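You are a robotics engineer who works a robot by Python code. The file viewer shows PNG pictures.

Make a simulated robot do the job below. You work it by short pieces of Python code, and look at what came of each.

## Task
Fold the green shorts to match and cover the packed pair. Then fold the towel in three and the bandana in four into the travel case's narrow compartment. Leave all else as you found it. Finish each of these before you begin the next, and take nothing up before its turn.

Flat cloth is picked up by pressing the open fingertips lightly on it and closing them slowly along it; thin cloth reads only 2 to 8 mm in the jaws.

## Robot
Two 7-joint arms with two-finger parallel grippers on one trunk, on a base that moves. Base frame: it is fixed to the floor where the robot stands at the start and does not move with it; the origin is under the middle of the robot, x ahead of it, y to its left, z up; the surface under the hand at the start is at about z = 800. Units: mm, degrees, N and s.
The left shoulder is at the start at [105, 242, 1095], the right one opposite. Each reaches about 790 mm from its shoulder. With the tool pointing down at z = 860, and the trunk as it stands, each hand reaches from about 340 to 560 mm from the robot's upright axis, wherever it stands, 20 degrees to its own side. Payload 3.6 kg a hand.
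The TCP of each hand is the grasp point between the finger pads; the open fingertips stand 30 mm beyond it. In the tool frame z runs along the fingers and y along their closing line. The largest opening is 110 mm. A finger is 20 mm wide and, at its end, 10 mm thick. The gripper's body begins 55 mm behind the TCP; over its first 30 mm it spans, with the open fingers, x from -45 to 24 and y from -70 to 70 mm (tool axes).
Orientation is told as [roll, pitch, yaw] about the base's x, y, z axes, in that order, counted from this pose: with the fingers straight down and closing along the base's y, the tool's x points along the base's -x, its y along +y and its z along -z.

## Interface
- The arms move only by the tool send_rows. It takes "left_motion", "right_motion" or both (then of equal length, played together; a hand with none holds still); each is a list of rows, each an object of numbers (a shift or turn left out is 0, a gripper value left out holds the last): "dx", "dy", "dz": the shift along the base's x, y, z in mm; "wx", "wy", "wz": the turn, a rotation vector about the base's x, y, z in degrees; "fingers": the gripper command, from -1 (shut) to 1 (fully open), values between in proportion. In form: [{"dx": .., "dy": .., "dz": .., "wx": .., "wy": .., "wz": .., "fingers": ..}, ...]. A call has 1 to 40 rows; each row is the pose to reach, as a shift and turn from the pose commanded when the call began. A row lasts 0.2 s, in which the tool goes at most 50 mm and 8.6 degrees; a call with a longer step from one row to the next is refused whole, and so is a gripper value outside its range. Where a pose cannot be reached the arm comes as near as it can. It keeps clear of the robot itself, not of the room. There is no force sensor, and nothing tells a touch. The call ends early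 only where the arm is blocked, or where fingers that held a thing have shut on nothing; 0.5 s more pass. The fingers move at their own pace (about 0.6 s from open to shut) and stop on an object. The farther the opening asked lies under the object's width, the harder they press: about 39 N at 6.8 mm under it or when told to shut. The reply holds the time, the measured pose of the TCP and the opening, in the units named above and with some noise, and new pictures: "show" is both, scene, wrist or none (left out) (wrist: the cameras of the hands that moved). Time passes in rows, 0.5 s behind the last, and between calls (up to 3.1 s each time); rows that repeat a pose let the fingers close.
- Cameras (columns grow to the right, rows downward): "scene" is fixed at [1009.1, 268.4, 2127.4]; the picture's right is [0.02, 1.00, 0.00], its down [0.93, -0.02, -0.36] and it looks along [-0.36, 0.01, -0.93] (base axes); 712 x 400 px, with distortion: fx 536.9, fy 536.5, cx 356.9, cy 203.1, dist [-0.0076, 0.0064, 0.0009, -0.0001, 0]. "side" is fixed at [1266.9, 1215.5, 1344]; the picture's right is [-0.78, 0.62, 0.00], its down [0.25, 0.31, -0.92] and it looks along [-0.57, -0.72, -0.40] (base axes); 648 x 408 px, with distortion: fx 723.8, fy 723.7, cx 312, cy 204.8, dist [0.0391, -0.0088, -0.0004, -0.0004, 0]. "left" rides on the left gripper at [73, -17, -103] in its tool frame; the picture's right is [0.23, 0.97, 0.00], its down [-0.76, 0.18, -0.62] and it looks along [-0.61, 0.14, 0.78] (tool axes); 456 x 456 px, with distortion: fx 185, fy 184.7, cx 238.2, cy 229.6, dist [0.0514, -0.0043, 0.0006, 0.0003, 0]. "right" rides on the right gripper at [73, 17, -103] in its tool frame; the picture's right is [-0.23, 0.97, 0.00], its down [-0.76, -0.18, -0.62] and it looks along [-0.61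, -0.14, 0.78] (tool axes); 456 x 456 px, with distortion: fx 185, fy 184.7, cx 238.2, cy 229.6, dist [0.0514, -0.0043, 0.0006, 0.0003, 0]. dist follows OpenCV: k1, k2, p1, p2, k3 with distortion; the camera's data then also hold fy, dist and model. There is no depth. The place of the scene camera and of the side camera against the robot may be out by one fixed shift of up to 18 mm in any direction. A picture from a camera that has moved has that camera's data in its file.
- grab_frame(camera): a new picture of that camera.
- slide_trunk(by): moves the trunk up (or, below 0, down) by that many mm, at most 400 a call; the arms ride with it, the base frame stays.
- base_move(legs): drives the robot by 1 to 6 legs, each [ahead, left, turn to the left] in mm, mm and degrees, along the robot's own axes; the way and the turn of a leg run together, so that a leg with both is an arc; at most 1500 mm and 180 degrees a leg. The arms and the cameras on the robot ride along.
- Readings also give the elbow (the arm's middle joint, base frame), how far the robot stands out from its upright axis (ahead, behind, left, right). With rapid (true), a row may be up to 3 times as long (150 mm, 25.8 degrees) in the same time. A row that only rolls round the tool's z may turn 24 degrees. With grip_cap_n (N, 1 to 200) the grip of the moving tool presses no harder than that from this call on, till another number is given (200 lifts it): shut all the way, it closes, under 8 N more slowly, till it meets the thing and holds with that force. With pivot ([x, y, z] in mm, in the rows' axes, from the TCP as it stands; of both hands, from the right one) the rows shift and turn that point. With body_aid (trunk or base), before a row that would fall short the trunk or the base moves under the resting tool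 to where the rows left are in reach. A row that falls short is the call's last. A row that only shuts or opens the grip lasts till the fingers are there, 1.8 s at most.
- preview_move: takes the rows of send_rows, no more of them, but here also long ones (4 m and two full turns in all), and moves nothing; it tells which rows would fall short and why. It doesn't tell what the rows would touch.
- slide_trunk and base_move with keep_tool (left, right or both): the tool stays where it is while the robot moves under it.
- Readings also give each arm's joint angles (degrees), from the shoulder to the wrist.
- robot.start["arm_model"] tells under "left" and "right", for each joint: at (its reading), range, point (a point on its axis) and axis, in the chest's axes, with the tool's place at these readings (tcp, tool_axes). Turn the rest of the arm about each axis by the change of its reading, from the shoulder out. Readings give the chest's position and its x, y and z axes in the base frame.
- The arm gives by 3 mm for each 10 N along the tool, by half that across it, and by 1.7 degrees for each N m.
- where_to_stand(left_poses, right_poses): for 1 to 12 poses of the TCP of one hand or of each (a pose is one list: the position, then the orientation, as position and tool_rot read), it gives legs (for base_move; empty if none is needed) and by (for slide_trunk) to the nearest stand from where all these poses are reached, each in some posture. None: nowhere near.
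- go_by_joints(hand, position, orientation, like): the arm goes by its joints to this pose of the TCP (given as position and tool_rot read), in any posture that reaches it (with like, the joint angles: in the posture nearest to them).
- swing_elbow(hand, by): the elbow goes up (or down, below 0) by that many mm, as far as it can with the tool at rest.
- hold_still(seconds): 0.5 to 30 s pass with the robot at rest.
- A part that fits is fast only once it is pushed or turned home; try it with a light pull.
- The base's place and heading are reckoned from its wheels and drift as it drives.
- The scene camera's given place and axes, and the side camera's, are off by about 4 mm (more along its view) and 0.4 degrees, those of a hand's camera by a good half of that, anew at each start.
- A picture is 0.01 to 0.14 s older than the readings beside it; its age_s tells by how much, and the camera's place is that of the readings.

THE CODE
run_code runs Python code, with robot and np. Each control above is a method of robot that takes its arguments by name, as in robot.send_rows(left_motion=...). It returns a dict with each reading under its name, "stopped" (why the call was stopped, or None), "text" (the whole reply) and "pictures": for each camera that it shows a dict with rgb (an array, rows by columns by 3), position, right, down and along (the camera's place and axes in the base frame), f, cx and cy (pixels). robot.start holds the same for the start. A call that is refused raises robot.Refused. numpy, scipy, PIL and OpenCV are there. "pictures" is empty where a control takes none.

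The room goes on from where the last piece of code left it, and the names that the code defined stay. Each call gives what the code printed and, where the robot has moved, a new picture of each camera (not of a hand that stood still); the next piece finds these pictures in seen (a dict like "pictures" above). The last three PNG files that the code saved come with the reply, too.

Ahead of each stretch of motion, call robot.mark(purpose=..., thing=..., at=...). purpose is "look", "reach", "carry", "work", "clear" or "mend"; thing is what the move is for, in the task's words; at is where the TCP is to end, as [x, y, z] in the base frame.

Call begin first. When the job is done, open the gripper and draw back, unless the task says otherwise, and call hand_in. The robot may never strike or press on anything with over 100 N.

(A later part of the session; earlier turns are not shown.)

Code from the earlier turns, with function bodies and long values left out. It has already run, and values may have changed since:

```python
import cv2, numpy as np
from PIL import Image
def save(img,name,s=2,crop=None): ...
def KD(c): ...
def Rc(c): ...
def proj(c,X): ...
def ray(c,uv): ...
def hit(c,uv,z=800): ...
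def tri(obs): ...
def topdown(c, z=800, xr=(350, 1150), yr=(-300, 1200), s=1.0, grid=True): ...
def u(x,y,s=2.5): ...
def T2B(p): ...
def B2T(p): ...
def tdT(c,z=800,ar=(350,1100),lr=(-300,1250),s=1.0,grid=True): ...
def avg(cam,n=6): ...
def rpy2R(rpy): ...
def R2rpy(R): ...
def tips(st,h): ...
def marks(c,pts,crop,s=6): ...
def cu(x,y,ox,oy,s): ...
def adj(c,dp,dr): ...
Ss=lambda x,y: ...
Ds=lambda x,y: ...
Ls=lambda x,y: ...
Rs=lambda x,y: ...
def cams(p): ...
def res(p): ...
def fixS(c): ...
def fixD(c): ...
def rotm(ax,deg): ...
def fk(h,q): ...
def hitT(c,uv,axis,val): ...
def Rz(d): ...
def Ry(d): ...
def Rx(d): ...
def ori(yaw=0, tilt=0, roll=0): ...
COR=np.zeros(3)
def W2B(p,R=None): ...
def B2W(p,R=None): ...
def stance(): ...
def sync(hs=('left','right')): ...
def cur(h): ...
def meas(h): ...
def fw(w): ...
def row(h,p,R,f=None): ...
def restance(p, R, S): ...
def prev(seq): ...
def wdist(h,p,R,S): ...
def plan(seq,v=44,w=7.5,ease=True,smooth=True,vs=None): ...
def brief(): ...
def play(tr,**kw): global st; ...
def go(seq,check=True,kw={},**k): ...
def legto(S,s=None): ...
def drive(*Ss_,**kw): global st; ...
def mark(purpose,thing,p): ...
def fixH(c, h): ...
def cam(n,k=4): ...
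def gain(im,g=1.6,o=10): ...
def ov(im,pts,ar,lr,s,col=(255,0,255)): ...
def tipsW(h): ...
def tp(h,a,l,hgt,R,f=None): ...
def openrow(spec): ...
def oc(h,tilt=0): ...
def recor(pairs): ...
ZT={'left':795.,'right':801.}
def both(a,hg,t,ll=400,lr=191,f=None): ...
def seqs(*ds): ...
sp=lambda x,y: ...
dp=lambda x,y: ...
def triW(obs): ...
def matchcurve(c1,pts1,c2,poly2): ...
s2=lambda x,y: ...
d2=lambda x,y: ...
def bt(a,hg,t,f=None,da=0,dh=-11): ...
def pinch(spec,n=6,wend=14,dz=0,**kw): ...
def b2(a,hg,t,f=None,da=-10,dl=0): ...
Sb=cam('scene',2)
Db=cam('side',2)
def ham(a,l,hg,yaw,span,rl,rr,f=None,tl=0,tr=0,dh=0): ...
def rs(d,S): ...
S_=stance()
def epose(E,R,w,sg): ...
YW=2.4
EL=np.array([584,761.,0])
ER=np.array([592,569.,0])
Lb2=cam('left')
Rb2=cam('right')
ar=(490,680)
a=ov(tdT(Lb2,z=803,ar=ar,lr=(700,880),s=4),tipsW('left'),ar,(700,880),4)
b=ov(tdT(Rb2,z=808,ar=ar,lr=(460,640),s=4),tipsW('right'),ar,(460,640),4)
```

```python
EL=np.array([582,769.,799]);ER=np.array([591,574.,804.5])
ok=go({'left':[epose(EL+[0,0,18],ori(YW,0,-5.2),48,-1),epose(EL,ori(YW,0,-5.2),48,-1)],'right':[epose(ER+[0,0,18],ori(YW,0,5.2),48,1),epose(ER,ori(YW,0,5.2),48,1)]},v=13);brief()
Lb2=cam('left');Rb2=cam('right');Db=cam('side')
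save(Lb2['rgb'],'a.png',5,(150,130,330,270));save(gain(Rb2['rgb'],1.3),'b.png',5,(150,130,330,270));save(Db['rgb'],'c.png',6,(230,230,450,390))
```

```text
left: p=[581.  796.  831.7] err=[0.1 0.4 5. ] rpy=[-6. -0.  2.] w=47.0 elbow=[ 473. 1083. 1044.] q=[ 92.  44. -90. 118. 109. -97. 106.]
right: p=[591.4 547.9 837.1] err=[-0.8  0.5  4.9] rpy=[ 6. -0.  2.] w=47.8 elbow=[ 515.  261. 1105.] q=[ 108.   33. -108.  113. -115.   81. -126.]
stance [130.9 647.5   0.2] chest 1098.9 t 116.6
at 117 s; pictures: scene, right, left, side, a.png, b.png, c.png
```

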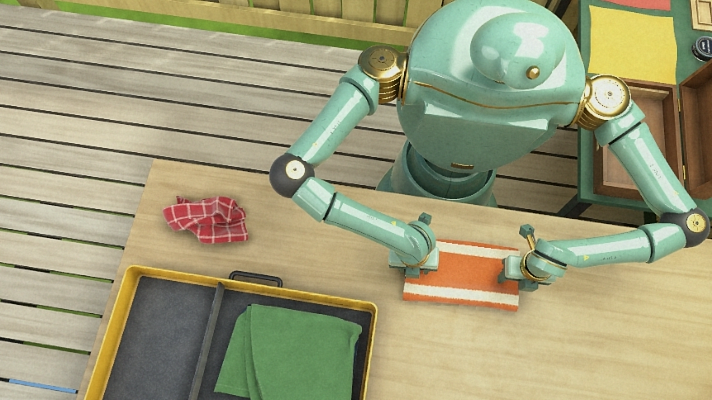

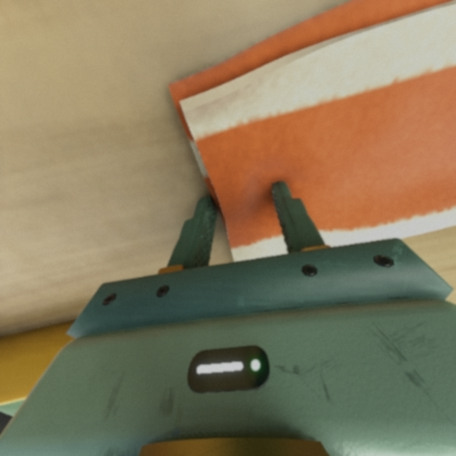

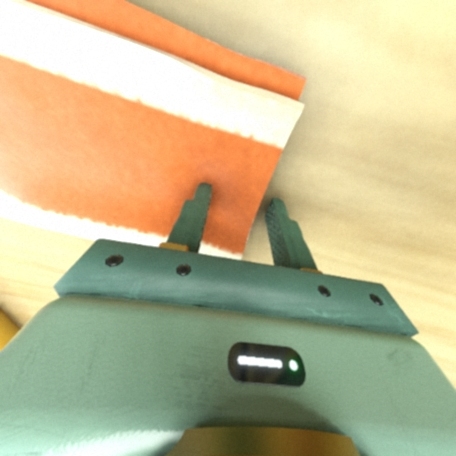

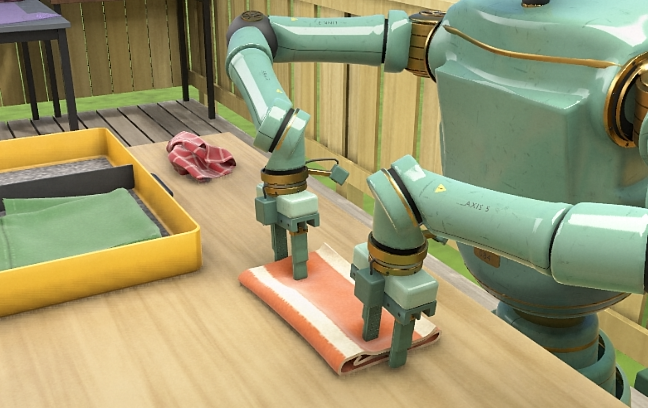

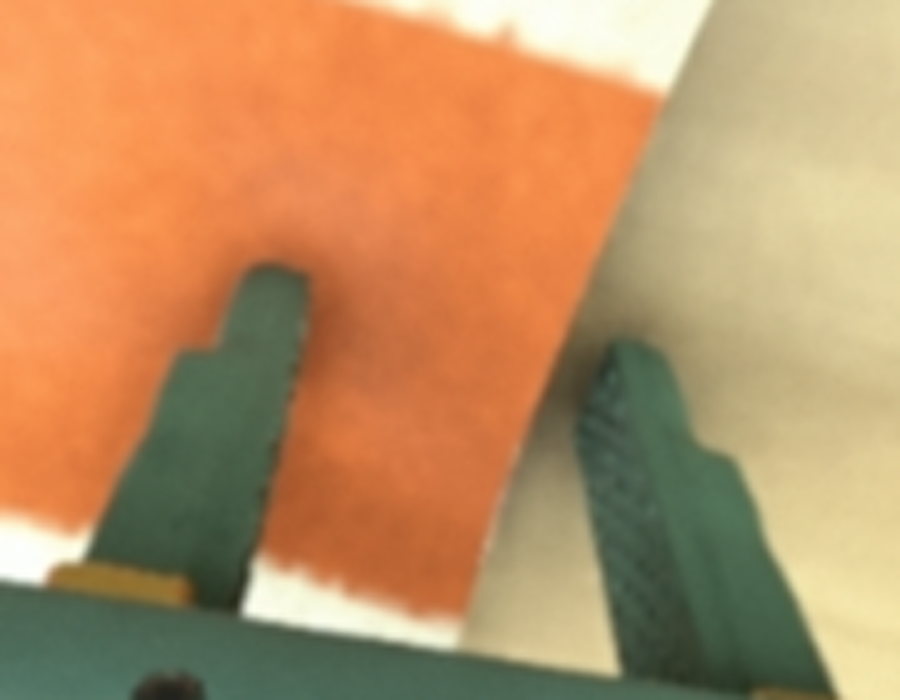

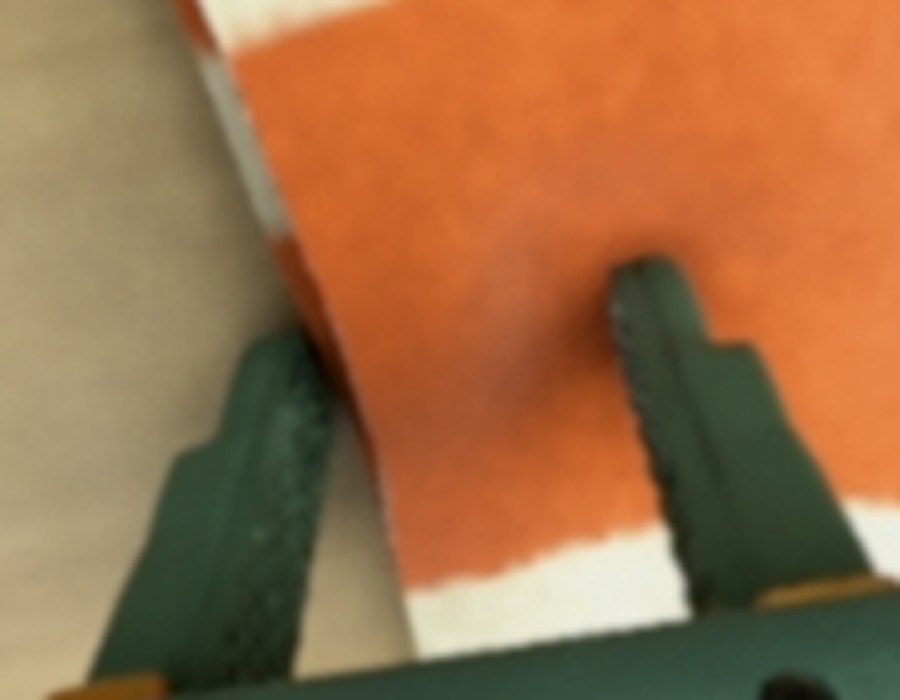

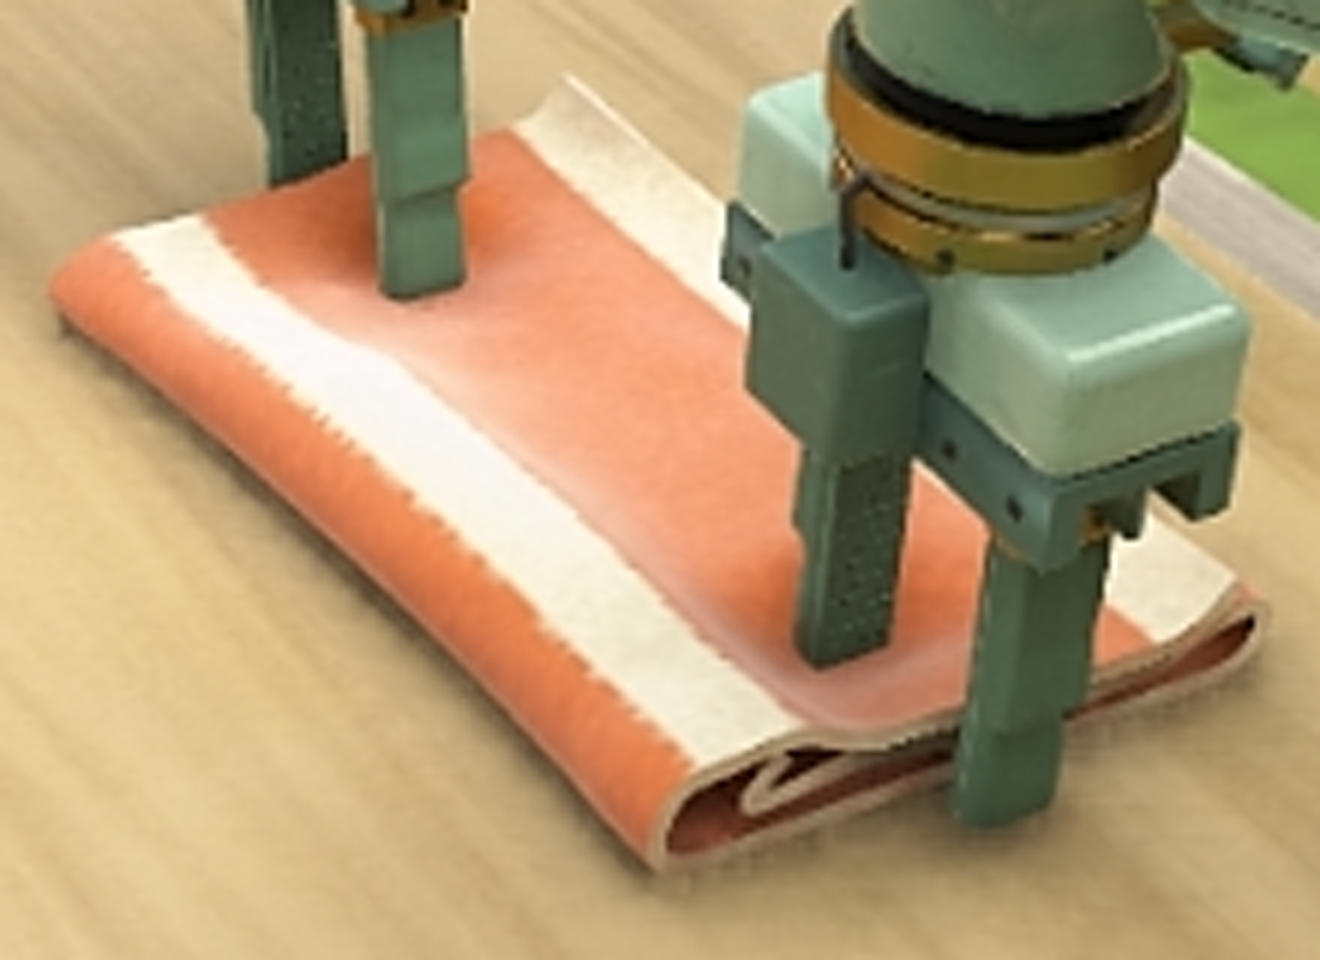

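```python
EL[2]+=1.5;ER[2]+=1.5
tr={'left':[],'right':[]}
for w,r in ((43,6.5),(38,7.3),(33,8.2),(28,9.3),(23,10.8),(18,12.5)):
    tr['left'].append(epose(EL,ori(YW,0,-r),w,-1));tr['right'].append(epose(ER,ori(YW,0,r),w,1))
for h,E,sg in (('left',EL,-1),('right',ER,1)):
    p,R,_=epose(E,ori(YW,0,13*sg),10,sg);tr[h]+=[(p,R,-1.0)]*2
play(tr);brief()
Lb2=cam('left');Rb2=cam('right');Db=cam('side')
save(Lb2['rgb'],'a.png',4,(120,60,350,270));save(gain(Rb2['rgb'],1.3),'b.png',4,(120,60,350,270));save(Db['rgb'],'c.png',6,(230,230,450,390))
```

```text
left: p=[580.9 780.9 832.4] err=[-0.6  0.3  3.8] rpy=[-13.  -0.   3.] w=12.8 elbow=[ 465. 1089. 1033.] q=[ 88.  45. -87. 118. 107. -90. 102.]
right: p=[591.4 562.  838.6] err=[-0.1 -0.4  4.5] rpy=[13. -0.  2.] w=9.8 elbow=[ 509.  250. 1091.] q=[ 104.   35. -104.  113. -113.   76. -126.]
stance [130.9 647.5   0.2] chest 1098.8 t 118.9
at 119 s; pictures: scene, right, left, side, a.png, b.png, c.png
```

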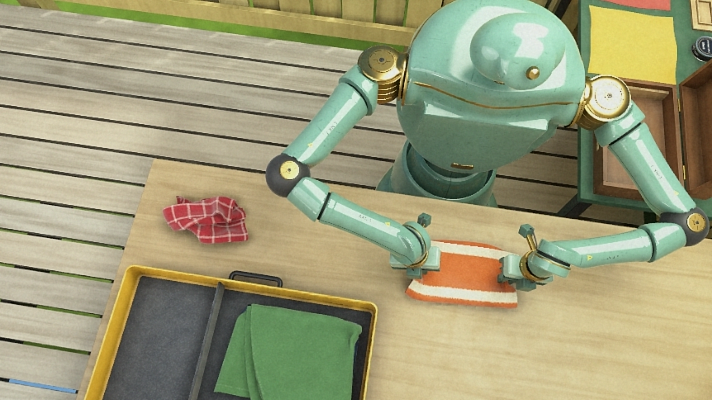

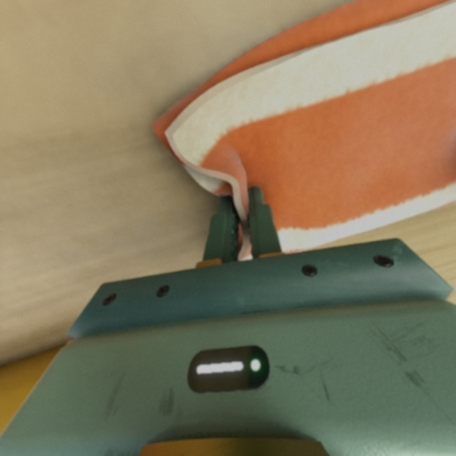

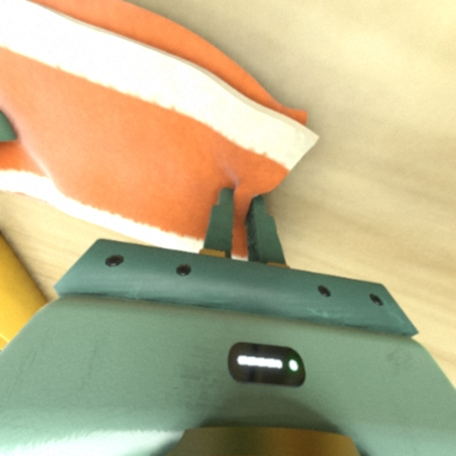

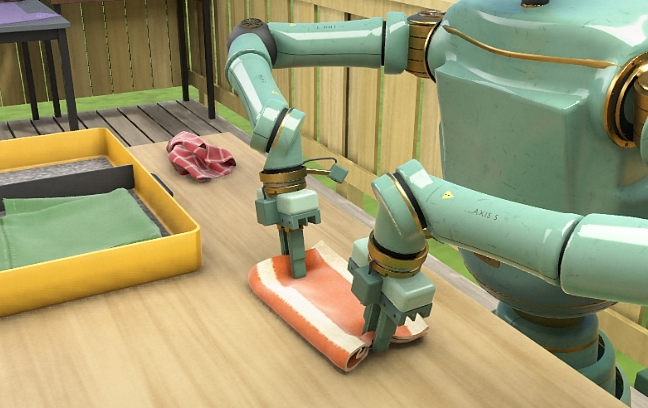

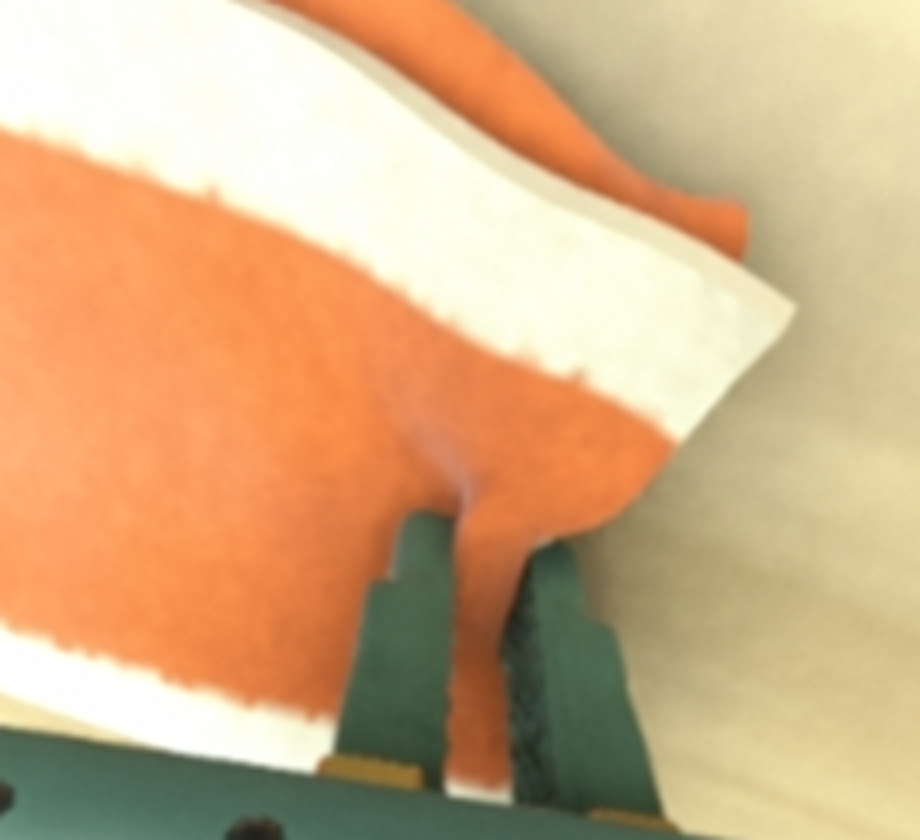

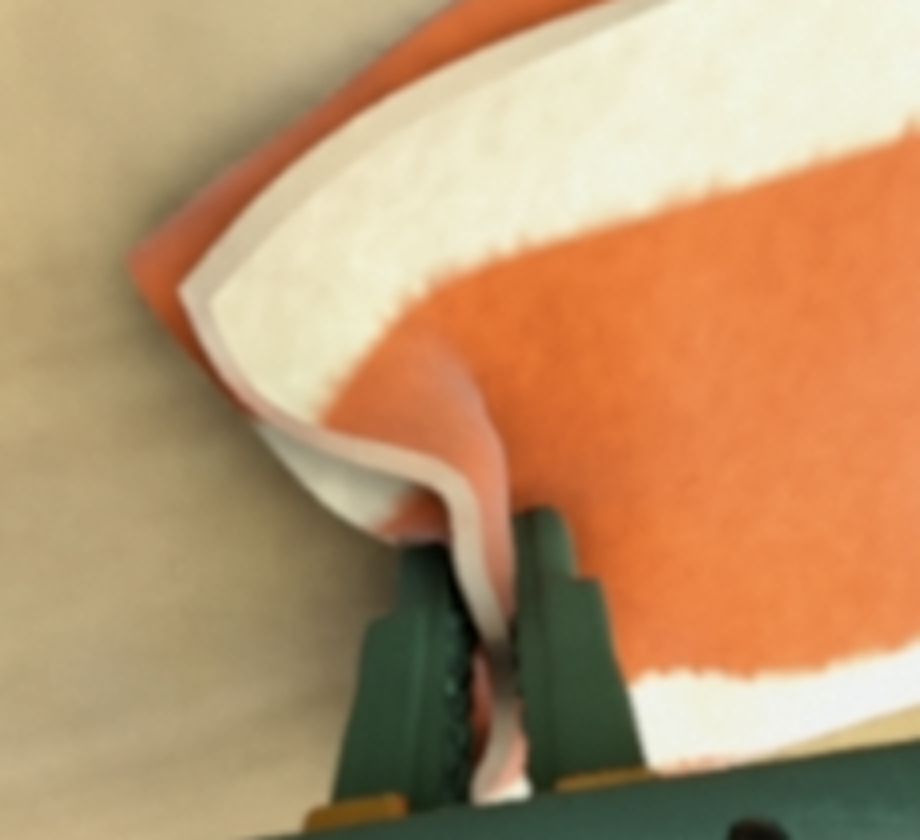

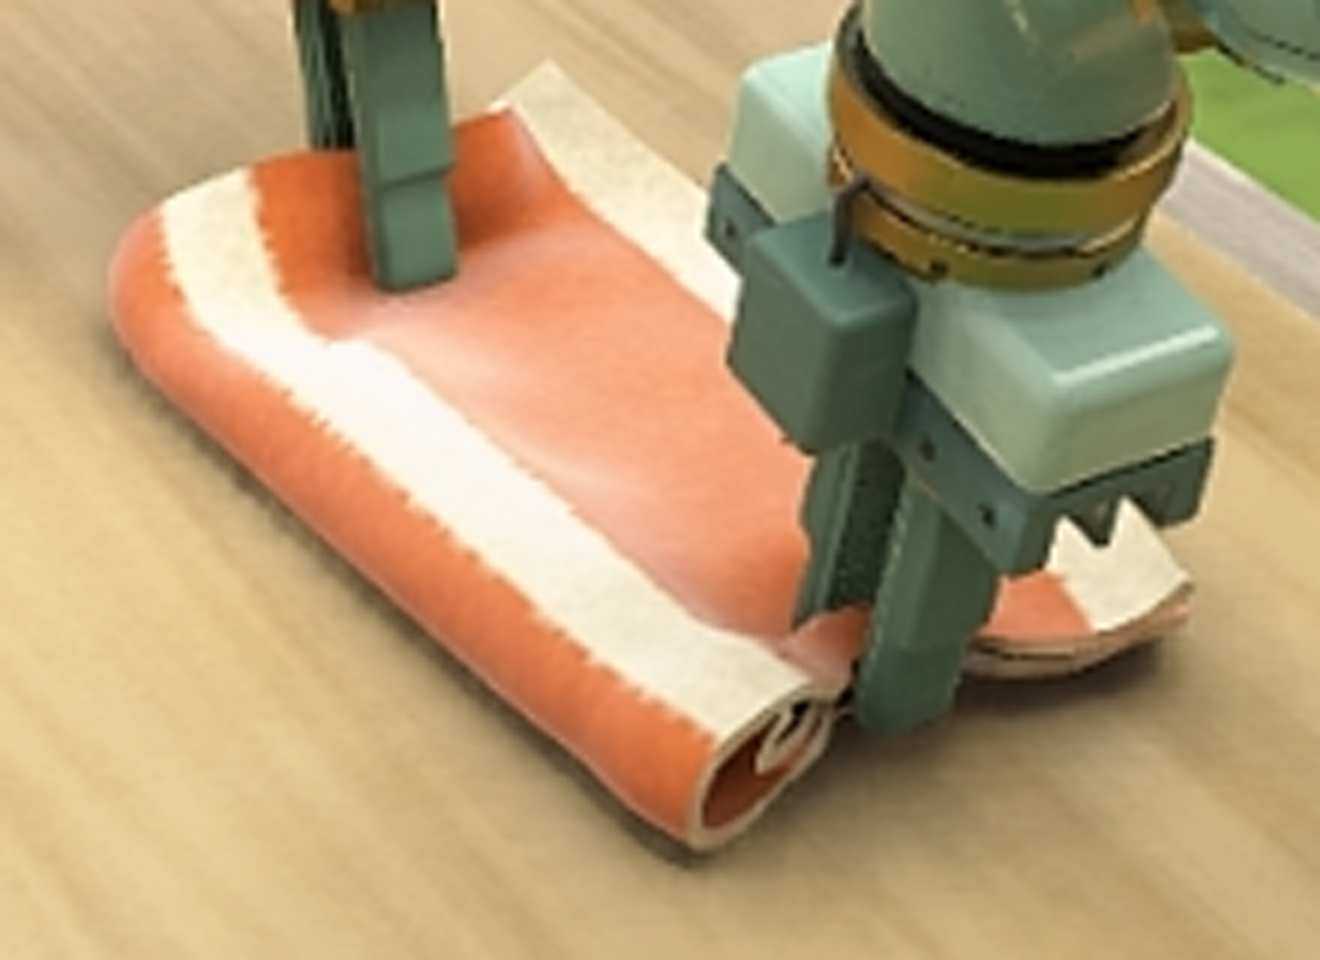

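```python
mark('carry','folded towel, into the narrow compartment',[880,-18,845])
ok=go(seqs(ham(587,671.5,40,2.4,204,-13,13,dh=0),ham(600,668,110,-6,203,-11,13),ham(625,660,150,-25,203,-3,13)),v=30,vs=[16,28,32]);brief()
Lb2=cam('left',2);Rb2=cam('right',2);Db=cam('side',2)
save(Lb2['rgb'],'a.png',3,(0,0,456,270));save(gain(Rb2['rgb'],1.3),'b.png',3,(0,0,456,270));save(Db['rgb'],'c.png',5,(200,110,460,340))
```

```text
left: p=[668.3 753.6 974.6] err=[-0.3  0.2 -0.4] rpy=[ -3.   0. -25.] w=12.5 elbow=[ 522. 1007. 1123.] q=[ 108.   27.  -84.   92.  137. -118.   80.]
right: p=[579.7 561.9 982.3] err=[0.4 0.  0.1] rpy=[ 13.  -0. -25.] w=7.4 elbow=[ 493.  241. 1168.] q=[ 120.   37.  -94.  120. -107.   91.  -99.]
stance [130.9 647.5   0.2] chest 1100.1 t 121.4
at 122 s; pictures: scene, right, left, side, a.png, b.png, c.png
```

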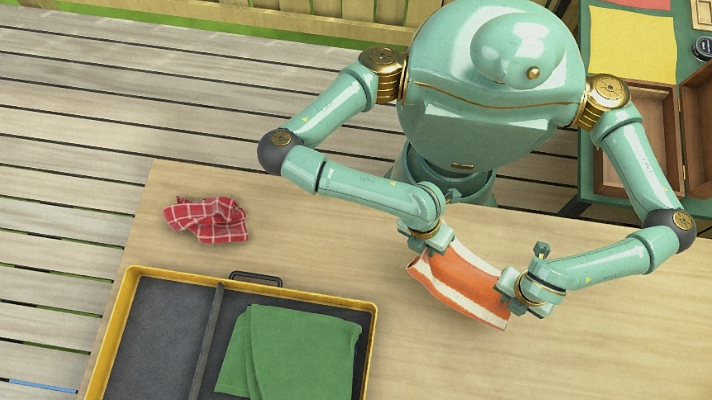

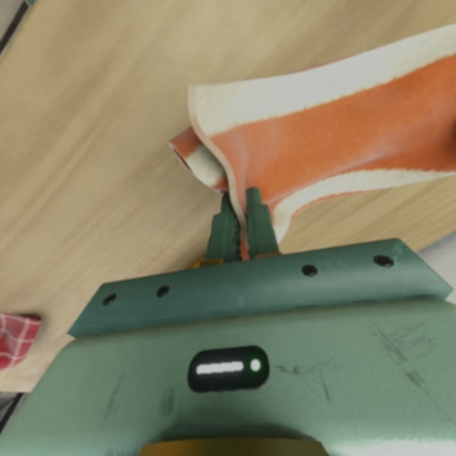

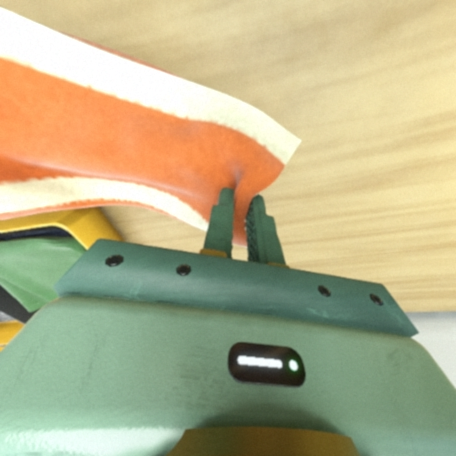

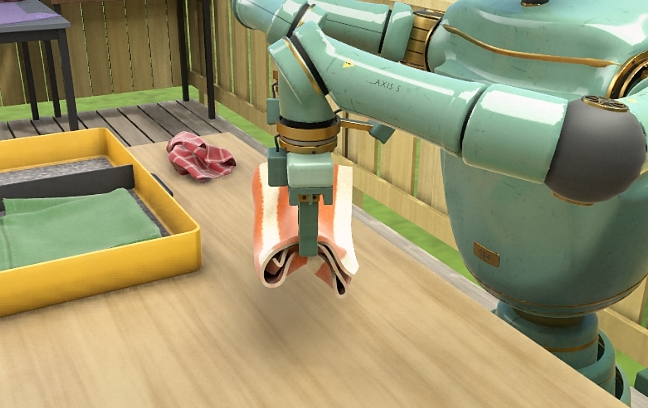

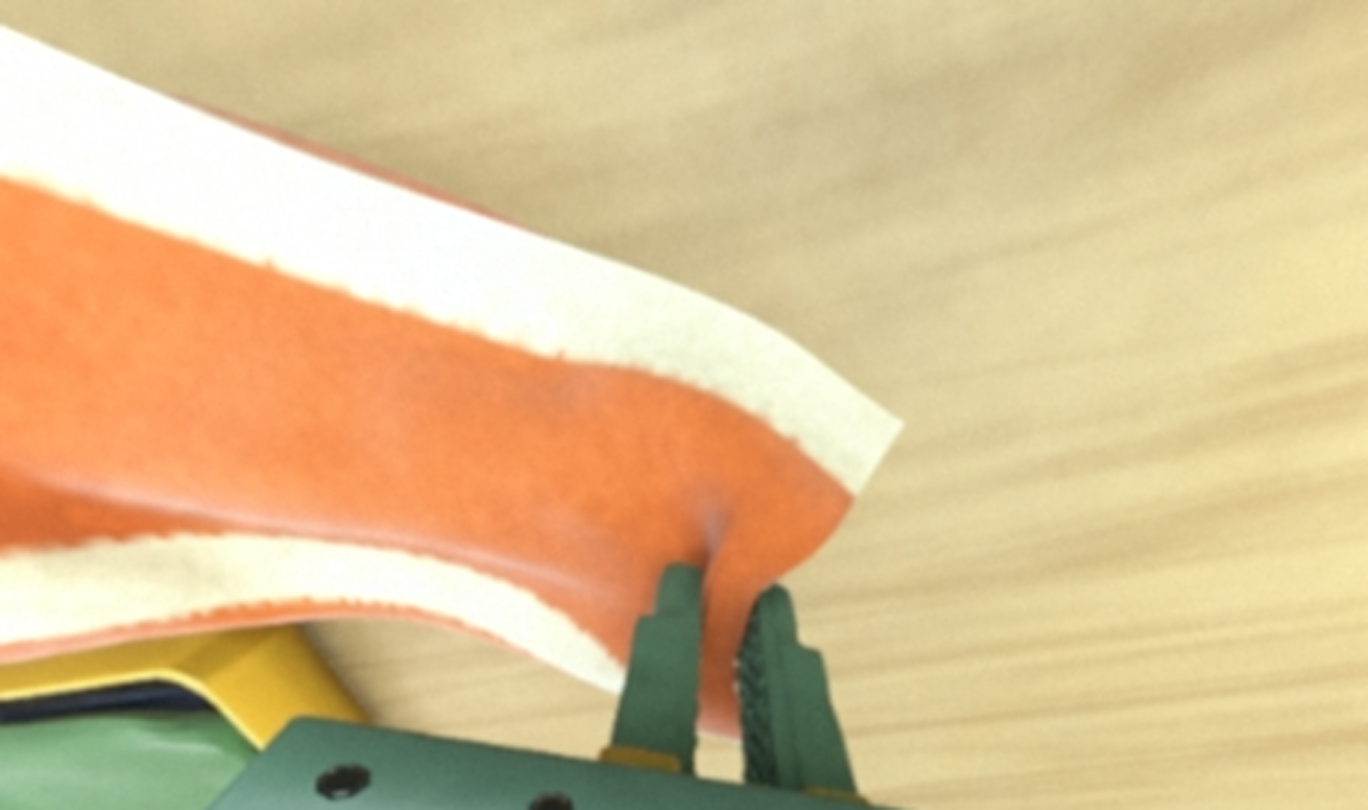

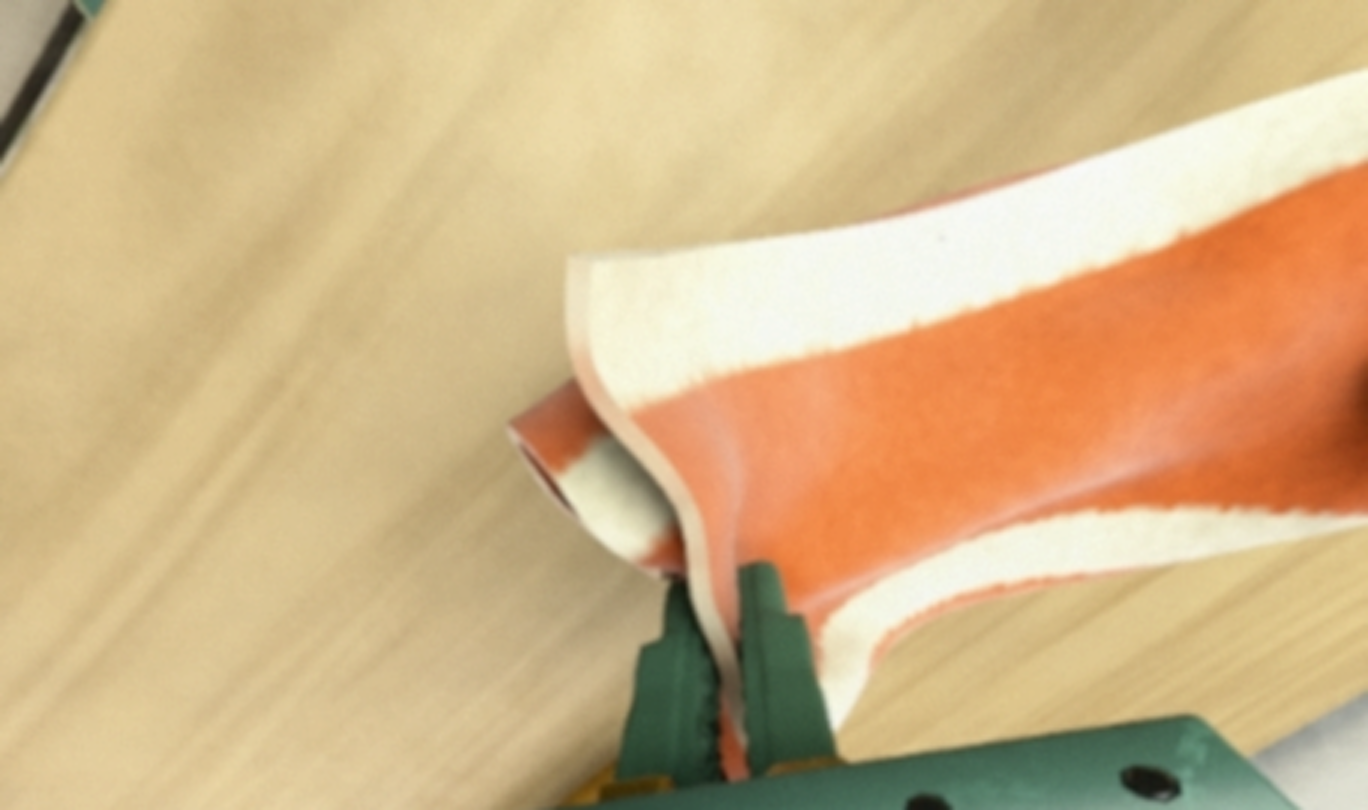

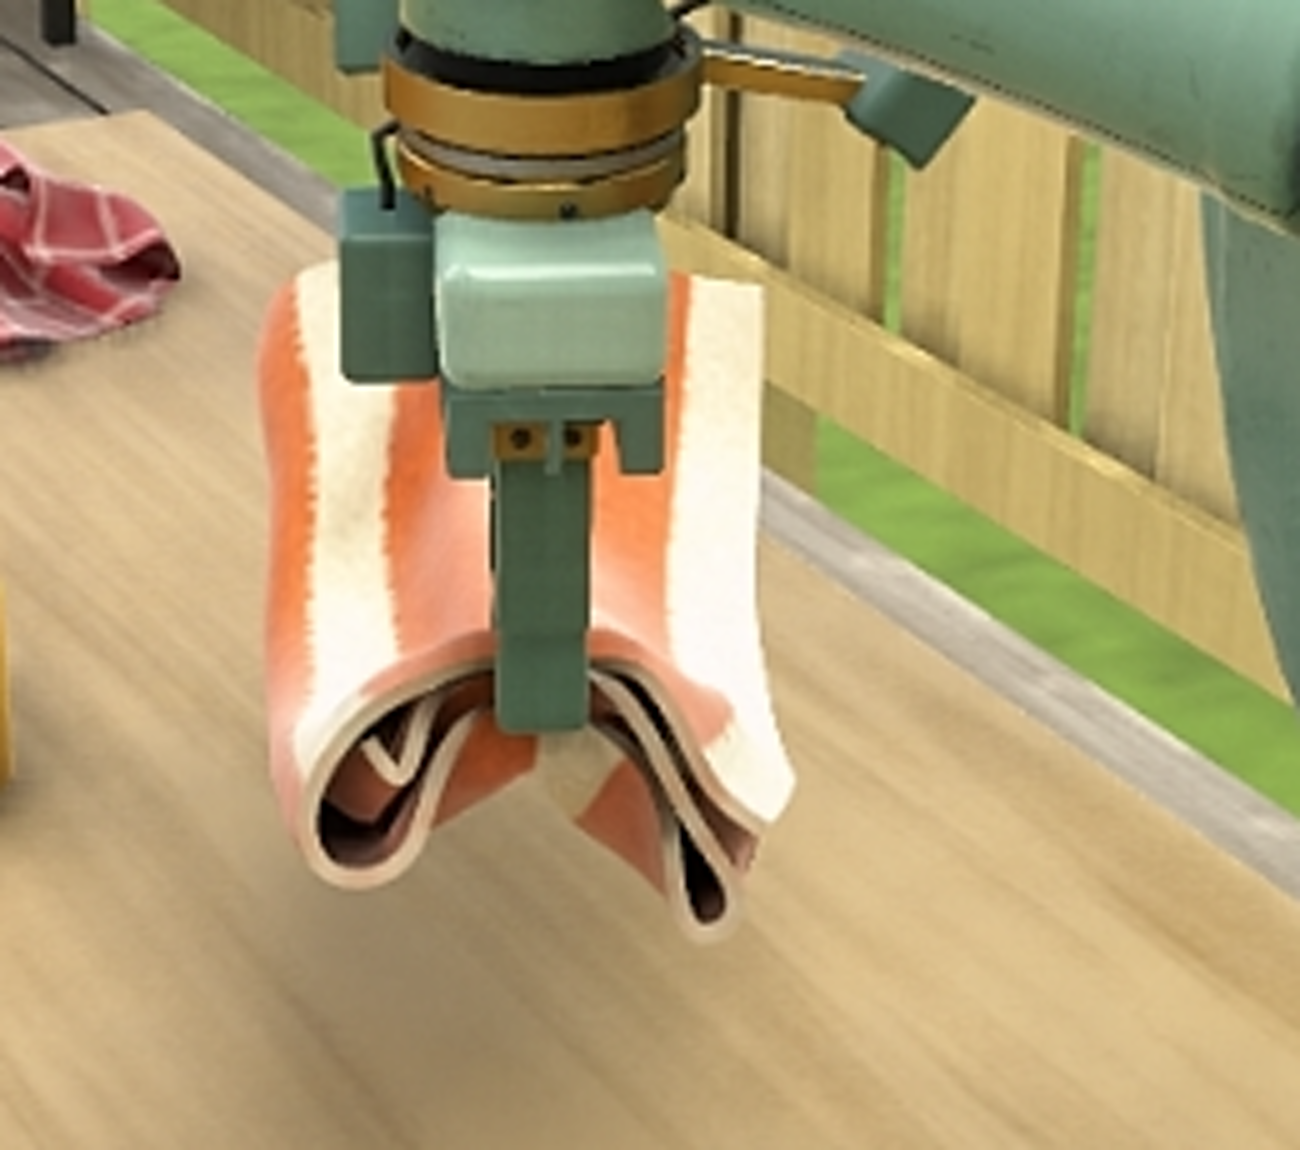

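```python
import inspect
print(brief(), stance(), COR, ZT)
S=cam('scene',4); D=cam('side',4)
save(S['rgb'],'s.png',2); save(D['rgb'],'d.png',2)
```

```text
left: p=[668.3 753.6 974.6] err=[-0.3  0.2 -0.4] rpy=[ -3.   0. -25.] w=12.5 elbow=[ 522. 1007. 1123.] q=[ 108.   27.  -84.   92.  137. -118.   80.]
right: p=[579.7 561.9 982.3] err=[0.4 0.  0.1] rpy=[ 13.  -0. -25.] w=7.4 elbow=[ 493.  241. 1168.] q=[ 120.   37.  -94.  120. -107.   91.  -99.]
stance [130.9 647.5   0.2] chest 1100.1 t 121.4
None [130.85591926 647.54648474   0.17893591] [-21.30597099   2.75810926  -0.97106409] {'left': 795.0, 'right': 801.0}
at 122 s; pictures: s.png, d.png
```

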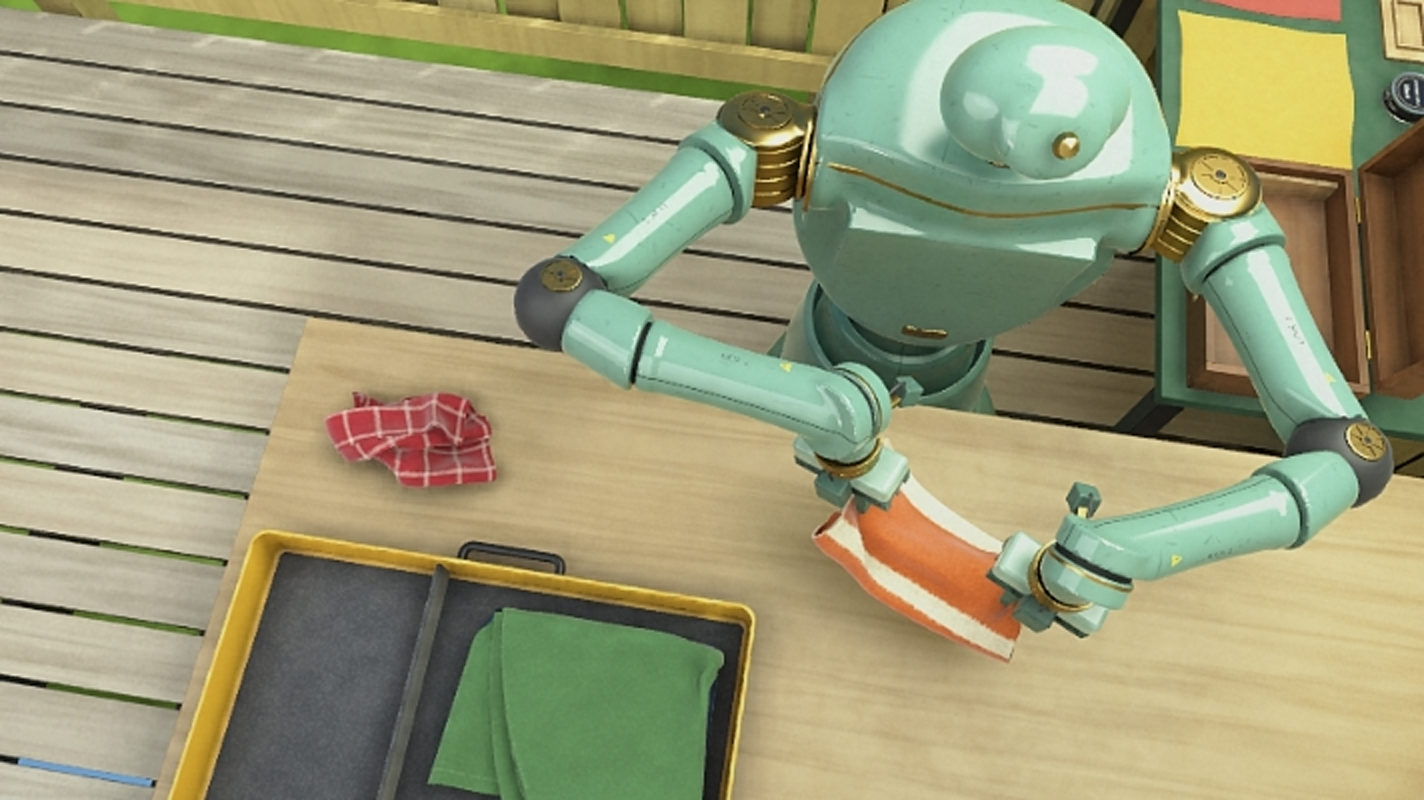

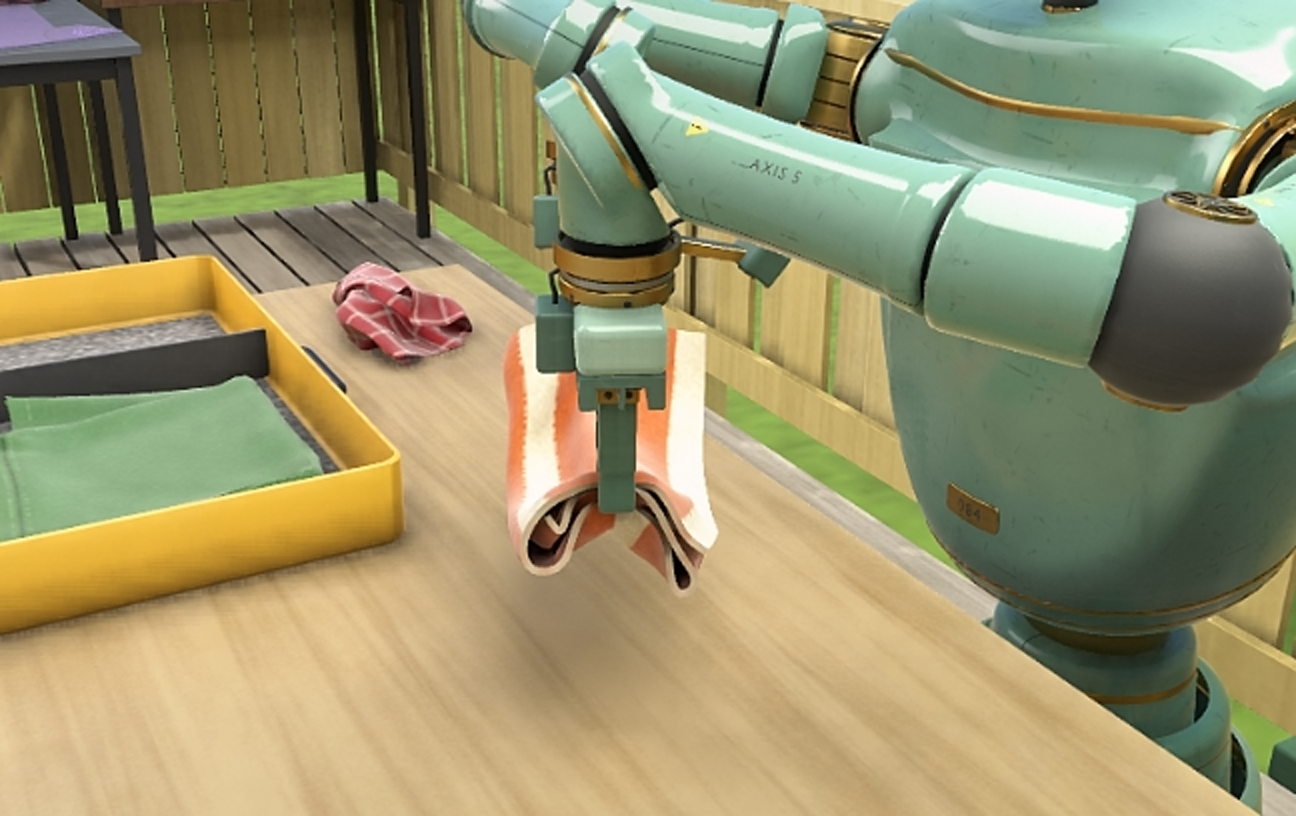

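```python
S2=(185,70,-24)
print(prev(seqs(rs(ham(790,-50,150,-72,198,12,16),S2),rs(ham(850,-18,120,-90,195,22,16),S2),rs(ham(850,-18,60,-90,195,24,16),S2),rs(ham(885,-18,14,-90,203,29,18),S2))))
mark('carry','towel',np.array([880,-18,850.]))
drive(S2)
brief()
S=cam('scene',4); D=cam('side',4); L=cam('left',3); R=cam('right',3)
save(S['rgb'],'s.png',2); save(D['rgb'],'d.png',2); save(np.hstack([L['rgb'],R['rgb']]),'h.png',2)
```

```text
every row is in reach
left: p=[718.1 -54.6 975.3] err=[0. 0. 0.] rpy=[ -3.   0. -48.] w=12.3 elbow=[ 685.  235. 1124.] q=[ 108.   27.  -84.   91.  137. -118.   80.]
right: p=[ 559.2 -194.2  982.5] err=[0. 0. 0.] rpy=[ 13.  -0. -49.] w=7.0 elbow=[ 353. -455. 1168.] q=[ 120.   37.  -94.  120. -107.   91.  -99.]
stance [178.9  61.  -23.3] chest 1100.8 t 125.2
at 126 s; pictures: scene, right, left, side, s.png, d.png, h.png
```

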